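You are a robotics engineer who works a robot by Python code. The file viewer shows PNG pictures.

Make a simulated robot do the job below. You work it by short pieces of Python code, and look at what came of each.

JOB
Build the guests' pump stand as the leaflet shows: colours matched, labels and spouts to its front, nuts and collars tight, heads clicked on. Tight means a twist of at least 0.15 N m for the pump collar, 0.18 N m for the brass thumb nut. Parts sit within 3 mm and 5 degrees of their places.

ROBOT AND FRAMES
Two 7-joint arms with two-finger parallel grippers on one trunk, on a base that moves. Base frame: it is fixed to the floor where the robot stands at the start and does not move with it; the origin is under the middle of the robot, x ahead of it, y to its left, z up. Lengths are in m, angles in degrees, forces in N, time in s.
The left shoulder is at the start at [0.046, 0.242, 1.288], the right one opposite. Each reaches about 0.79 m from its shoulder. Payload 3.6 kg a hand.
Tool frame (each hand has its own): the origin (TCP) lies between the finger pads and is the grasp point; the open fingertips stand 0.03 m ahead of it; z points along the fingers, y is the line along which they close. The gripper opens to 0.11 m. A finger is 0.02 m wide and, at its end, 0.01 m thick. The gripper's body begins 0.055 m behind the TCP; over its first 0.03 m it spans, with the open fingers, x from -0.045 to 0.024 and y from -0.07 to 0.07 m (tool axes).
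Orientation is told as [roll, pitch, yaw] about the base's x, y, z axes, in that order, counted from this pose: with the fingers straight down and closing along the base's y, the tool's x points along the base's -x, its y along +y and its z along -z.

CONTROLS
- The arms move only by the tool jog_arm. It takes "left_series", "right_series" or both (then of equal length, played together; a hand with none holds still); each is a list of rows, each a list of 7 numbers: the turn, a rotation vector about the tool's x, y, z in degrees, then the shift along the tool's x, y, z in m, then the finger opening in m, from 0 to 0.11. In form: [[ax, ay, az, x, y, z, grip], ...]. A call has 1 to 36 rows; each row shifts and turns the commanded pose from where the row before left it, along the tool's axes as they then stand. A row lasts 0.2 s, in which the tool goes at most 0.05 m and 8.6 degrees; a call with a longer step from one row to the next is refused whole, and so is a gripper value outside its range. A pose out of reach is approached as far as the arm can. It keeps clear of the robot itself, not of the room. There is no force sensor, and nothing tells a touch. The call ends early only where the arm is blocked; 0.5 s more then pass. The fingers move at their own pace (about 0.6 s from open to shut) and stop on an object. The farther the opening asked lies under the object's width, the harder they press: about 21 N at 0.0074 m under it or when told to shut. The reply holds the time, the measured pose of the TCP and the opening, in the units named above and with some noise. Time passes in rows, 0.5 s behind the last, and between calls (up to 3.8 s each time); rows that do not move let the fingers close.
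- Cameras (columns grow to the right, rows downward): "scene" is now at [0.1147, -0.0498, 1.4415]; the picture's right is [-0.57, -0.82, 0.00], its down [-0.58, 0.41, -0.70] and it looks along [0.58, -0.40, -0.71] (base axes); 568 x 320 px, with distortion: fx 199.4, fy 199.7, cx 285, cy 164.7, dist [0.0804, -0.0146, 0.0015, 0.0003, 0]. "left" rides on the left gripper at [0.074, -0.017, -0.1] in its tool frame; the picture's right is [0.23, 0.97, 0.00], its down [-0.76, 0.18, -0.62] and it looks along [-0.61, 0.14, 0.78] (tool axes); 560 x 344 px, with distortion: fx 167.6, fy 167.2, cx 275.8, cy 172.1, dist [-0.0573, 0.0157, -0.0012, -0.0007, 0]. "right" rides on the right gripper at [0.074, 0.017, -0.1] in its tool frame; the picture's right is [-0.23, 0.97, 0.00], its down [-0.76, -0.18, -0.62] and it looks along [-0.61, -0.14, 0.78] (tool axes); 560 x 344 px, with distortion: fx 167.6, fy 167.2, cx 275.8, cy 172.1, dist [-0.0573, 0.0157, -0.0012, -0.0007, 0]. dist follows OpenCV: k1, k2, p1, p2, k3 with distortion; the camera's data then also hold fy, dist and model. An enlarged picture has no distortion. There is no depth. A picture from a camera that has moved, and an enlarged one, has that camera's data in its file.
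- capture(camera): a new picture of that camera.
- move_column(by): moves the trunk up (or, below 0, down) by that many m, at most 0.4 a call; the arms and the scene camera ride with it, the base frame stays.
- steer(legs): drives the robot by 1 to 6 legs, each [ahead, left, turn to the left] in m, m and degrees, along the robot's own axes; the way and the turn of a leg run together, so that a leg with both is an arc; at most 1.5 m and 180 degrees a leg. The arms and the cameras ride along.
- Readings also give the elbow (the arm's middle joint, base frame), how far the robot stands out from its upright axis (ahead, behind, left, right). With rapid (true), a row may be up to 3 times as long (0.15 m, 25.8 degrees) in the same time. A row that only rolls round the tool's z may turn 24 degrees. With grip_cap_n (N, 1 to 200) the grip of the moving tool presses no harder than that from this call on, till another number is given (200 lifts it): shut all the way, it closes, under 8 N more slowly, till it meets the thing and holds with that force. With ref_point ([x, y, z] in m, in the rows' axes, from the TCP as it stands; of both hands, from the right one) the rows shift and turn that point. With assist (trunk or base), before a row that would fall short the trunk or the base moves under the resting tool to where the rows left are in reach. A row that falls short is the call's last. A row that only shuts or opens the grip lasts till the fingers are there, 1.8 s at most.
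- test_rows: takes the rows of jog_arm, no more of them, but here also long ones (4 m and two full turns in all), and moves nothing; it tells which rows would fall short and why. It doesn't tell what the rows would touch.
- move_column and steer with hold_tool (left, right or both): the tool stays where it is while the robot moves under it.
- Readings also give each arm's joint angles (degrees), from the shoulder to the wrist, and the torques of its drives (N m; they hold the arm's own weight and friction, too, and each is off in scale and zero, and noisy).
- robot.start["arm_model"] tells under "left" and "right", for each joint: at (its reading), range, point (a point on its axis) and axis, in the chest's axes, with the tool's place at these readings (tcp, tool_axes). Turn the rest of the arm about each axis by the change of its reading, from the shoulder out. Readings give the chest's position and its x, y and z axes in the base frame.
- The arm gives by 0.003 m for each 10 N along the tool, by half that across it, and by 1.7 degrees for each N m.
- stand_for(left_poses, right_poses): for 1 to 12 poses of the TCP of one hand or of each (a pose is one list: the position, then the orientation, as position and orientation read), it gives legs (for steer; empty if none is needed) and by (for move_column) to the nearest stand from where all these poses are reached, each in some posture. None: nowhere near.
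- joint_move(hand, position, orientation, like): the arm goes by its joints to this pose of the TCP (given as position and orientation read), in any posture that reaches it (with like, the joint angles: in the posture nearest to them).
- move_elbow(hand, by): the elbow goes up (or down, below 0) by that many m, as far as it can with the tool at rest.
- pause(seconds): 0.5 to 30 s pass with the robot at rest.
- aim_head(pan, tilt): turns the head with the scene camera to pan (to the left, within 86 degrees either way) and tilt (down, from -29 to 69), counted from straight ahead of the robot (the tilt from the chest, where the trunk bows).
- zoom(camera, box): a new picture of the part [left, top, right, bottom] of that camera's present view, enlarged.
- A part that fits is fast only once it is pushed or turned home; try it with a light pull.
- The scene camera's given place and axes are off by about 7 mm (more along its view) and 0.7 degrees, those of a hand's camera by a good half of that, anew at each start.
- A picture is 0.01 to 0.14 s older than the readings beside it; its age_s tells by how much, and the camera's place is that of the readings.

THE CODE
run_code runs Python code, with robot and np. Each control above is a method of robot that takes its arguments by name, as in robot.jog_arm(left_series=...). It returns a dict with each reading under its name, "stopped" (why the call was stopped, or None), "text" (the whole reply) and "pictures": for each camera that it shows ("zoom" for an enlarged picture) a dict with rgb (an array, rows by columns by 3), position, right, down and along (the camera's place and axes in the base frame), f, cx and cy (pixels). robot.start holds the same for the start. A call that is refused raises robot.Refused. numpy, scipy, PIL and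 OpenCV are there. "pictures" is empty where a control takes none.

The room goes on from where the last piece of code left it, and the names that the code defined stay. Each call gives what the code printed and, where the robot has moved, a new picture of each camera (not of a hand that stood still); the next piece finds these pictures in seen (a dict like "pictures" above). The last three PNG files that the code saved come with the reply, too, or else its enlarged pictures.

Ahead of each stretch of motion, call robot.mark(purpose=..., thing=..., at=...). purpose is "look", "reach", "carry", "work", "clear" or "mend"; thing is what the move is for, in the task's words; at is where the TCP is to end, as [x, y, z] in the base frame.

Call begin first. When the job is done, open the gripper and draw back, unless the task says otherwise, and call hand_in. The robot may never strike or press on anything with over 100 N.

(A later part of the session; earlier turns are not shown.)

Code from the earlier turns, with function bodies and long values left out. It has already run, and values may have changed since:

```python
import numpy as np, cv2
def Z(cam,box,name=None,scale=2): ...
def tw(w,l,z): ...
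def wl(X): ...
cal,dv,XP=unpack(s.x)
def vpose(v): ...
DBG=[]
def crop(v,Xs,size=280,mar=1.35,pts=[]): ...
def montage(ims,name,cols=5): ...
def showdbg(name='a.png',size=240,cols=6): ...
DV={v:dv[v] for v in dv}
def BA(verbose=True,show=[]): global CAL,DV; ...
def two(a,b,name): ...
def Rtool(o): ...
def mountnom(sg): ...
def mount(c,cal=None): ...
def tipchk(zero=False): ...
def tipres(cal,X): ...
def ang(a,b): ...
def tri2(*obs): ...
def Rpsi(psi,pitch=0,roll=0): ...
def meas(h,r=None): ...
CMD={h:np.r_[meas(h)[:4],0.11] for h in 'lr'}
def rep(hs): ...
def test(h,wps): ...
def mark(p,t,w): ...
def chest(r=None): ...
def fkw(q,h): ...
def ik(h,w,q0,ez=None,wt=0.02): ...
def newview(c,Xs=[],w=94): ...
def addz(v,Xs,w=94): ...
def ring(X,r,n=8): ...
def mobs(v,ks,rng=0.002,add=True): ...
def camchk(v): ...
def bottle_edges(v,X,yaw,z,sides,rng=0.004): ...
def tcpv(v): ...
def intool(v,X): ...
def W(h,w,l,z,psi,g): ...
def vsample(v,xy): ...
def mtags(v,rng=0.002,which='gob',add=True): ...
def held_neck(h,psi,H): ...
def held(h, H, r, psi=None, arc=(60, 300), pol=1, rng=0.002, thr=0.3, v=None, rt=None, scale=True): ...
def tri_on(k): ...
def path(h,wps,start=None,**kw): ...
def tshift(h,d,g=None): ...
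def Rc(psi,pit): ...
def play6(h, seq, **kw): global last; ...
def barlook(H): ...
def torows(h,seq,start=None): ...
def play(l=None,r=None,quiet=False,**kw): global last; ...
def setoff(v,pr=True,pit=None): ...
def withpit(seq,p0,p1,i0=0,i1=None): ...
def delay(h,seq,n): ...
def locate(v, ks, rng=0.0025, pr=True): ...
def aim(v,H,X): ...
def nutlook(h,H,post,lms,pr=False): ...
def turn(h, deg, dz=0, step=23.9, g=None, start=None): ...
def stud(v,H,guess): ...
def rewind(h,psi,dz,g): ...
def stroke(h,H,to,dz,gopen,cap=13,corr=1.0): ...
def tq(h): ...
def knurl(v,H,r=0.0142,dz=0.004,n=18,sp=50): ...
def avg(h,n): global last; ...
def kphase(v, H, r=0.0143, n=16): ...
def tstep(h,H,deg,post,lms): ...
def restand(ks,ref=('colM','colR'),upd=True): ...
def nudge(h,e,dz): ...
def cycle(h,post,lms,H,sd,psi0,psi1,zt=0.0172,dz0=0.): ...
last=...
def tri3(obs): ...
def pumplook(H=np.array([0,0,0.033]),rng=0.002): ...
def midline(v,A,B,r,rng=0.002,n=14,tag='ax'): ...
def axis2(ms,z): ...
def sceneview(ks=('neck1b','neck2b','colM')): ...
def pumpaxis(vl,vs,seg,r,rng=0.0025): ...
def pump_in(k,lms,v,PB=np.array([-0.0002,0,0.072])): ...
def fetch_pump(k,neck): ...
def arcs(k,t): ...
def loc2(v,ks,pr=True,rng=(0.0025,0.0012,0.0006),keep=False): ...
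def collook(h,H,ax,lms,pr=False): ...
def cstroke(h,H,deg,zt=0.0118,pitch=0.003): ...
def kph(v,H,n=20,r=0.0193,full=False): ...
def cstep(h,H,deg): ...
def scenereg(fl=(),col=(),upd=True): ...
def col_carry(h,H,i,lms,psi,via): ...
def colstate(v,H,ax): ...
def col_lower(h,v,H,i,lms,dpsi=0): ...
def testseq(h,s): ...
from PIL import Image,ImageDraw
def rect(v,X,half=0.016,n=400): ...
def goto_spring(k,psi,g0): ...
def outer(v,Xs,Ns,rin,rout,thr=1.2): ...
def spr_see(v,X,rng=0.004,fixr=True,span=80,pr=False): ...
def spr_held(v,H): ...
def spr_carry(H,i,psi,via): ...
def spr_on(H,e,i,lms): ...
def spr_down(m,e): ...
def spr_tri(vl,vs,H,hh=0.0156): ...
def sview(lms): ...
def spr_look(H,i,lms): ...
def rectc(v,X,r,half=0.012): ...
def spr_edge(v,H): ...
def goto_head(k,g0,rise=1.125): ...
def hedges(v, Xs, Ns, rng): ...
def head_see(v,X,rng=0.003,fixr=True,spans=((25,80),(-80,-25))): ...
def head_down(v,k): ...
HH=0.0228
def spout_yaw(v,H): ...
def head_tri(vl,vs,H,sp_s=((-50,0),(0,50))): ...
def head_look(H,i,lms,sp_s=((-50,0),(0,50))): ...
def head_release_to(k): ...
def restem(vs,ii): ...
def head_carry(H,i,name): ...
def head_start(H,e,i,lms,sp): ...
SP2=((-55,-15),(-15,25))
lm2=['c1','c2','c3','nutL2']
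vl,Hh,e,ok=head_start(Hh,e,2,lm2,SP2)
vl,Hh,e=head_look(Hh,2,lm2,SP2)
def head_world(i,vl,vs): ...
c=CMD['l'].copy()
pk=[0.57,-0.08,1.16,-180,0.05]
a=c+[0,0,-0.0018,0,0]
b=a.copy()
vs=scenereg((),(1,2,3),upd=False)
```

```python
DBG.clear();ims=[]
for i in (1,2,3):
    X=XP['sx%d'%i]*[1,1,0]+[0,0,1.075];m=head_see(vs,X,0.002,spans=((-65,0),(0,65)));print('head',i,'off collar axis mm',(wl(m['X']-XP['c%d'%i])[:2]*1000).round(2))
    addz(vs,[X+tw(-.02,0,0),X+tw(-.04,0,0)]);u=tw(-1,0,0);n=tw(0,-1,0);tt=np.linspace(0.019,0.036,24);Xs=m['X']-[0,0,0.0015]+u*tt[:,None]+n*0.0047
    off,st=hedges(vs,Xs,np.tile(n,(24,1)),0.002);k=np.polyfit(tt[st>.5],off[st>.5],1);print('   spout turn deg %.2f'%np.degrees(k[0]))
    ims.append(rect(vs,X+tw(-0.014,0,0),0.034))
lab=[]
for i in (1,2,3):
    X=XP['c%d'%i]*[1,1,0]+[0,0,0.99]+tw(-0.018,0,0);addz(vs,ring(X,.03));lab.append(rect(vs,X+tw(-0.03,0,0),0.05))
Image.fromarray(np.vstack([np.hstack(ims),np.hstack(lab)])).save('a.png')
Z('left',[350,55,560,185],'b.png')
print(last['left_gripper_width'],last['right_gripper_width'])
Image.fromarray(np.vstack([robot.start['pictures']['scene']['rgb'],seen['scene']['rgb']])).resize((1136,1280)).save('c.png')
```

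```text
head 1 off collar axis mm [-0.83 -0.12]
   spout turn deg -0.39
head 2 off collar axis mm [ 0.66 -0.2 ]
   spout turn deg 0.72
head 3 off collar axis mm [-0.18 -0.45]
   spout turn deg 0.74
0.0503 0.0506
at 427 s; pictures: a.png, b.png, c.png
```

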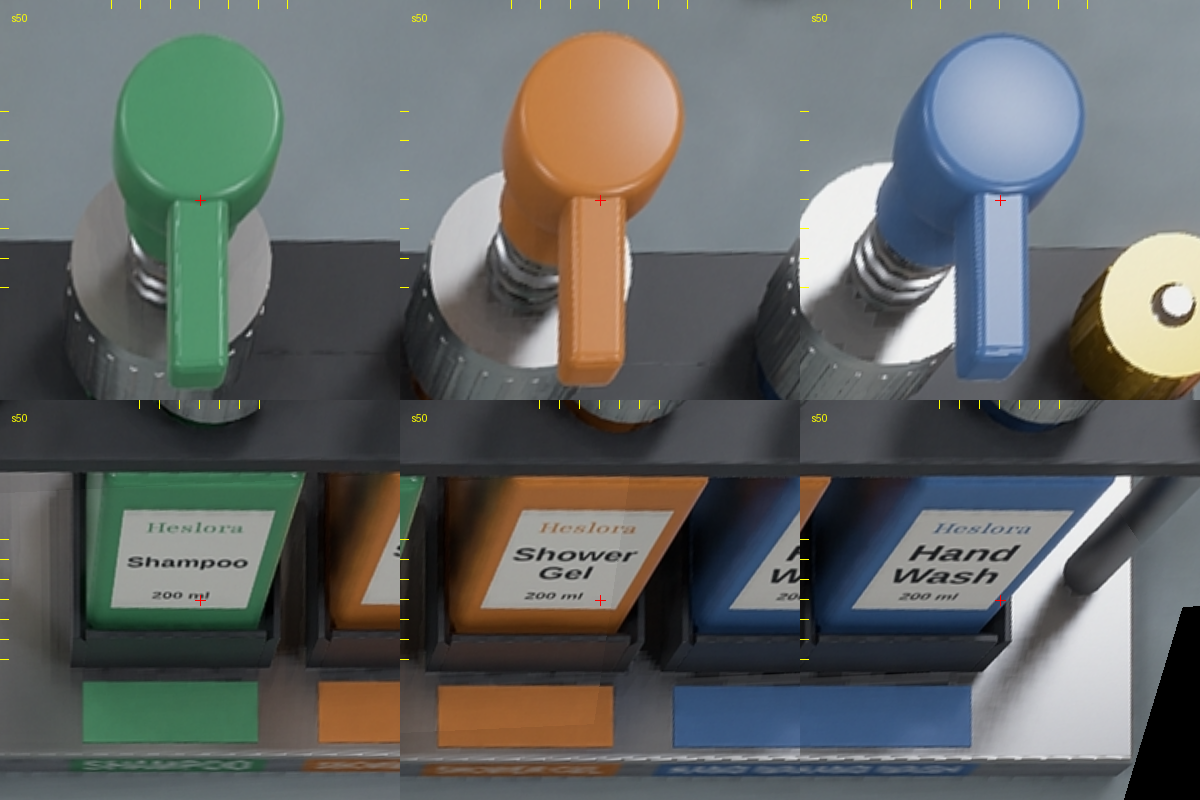

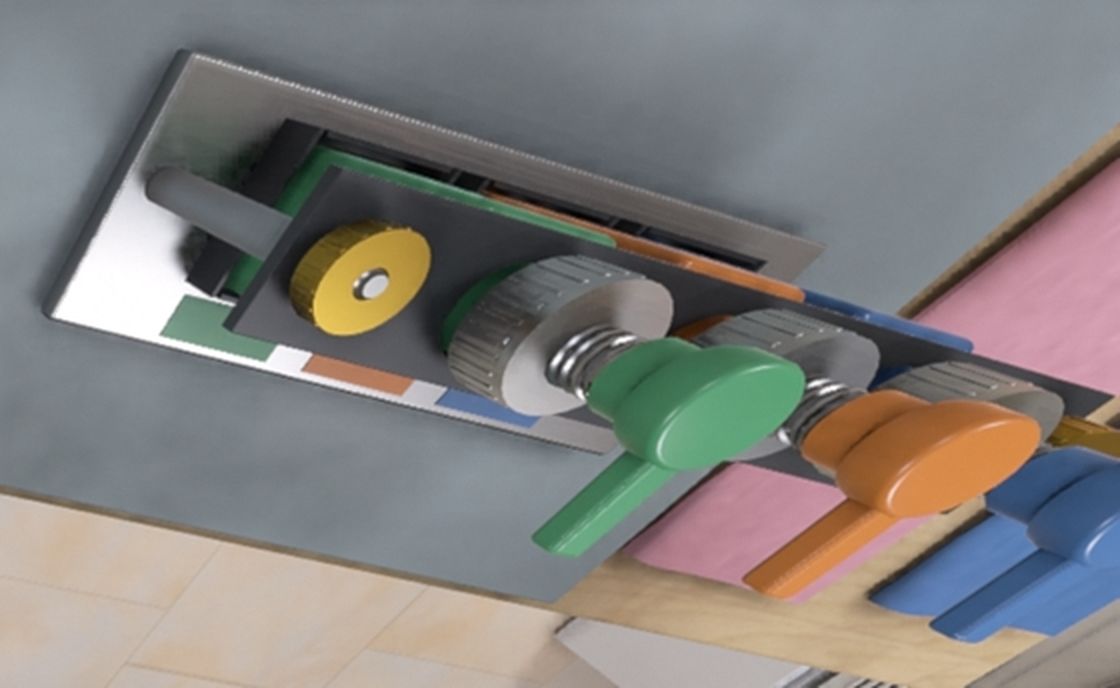

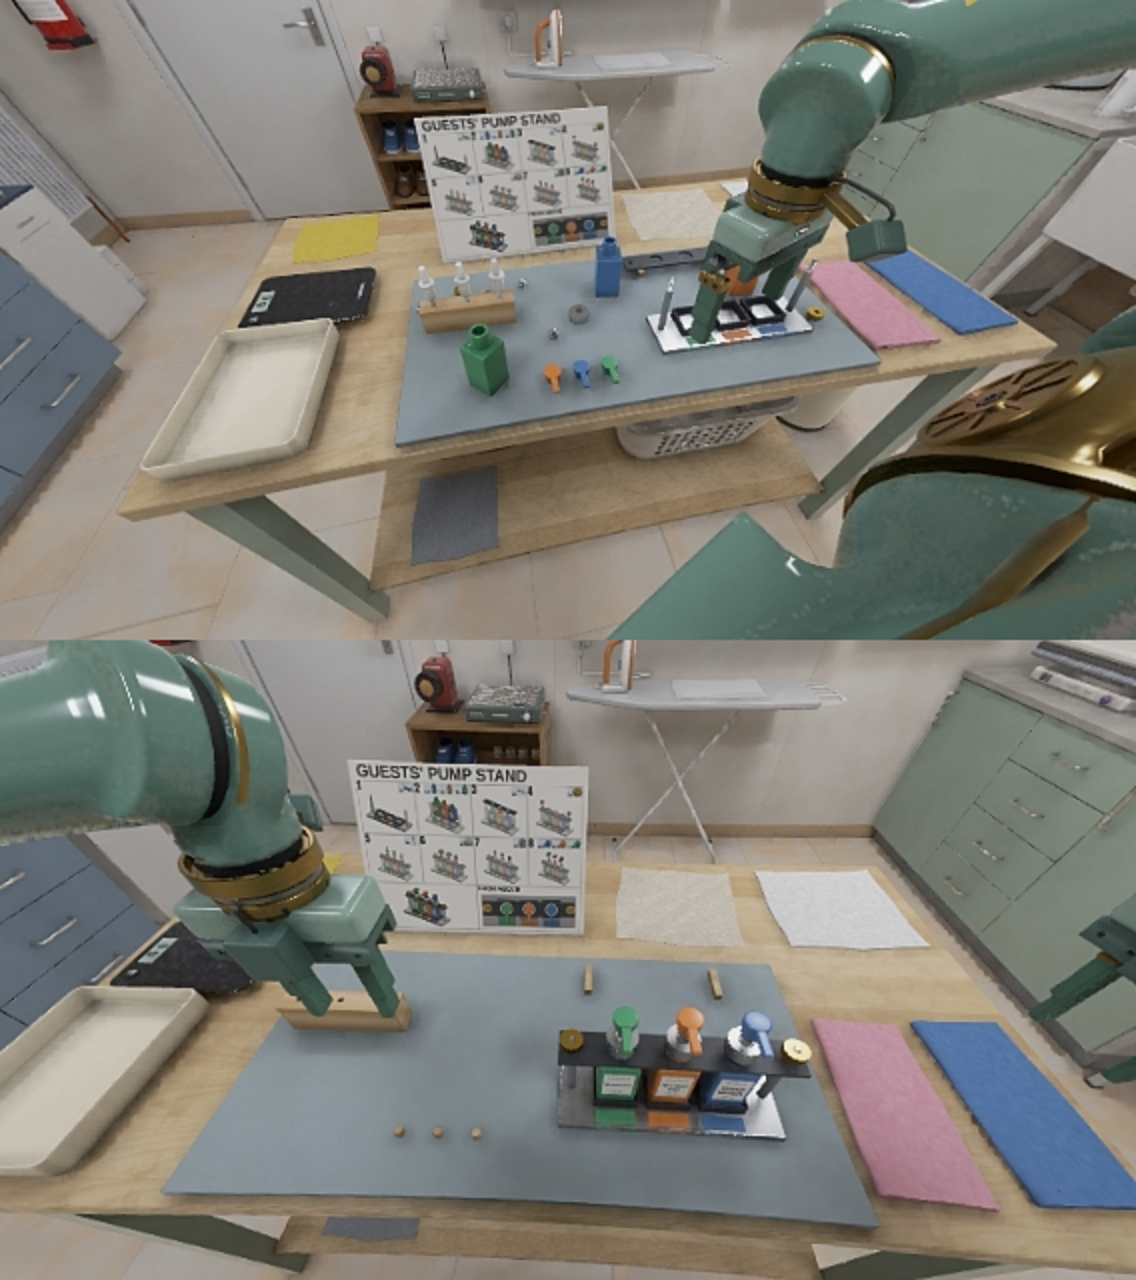

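Request:
hand_in()

```text
Handed in.
```

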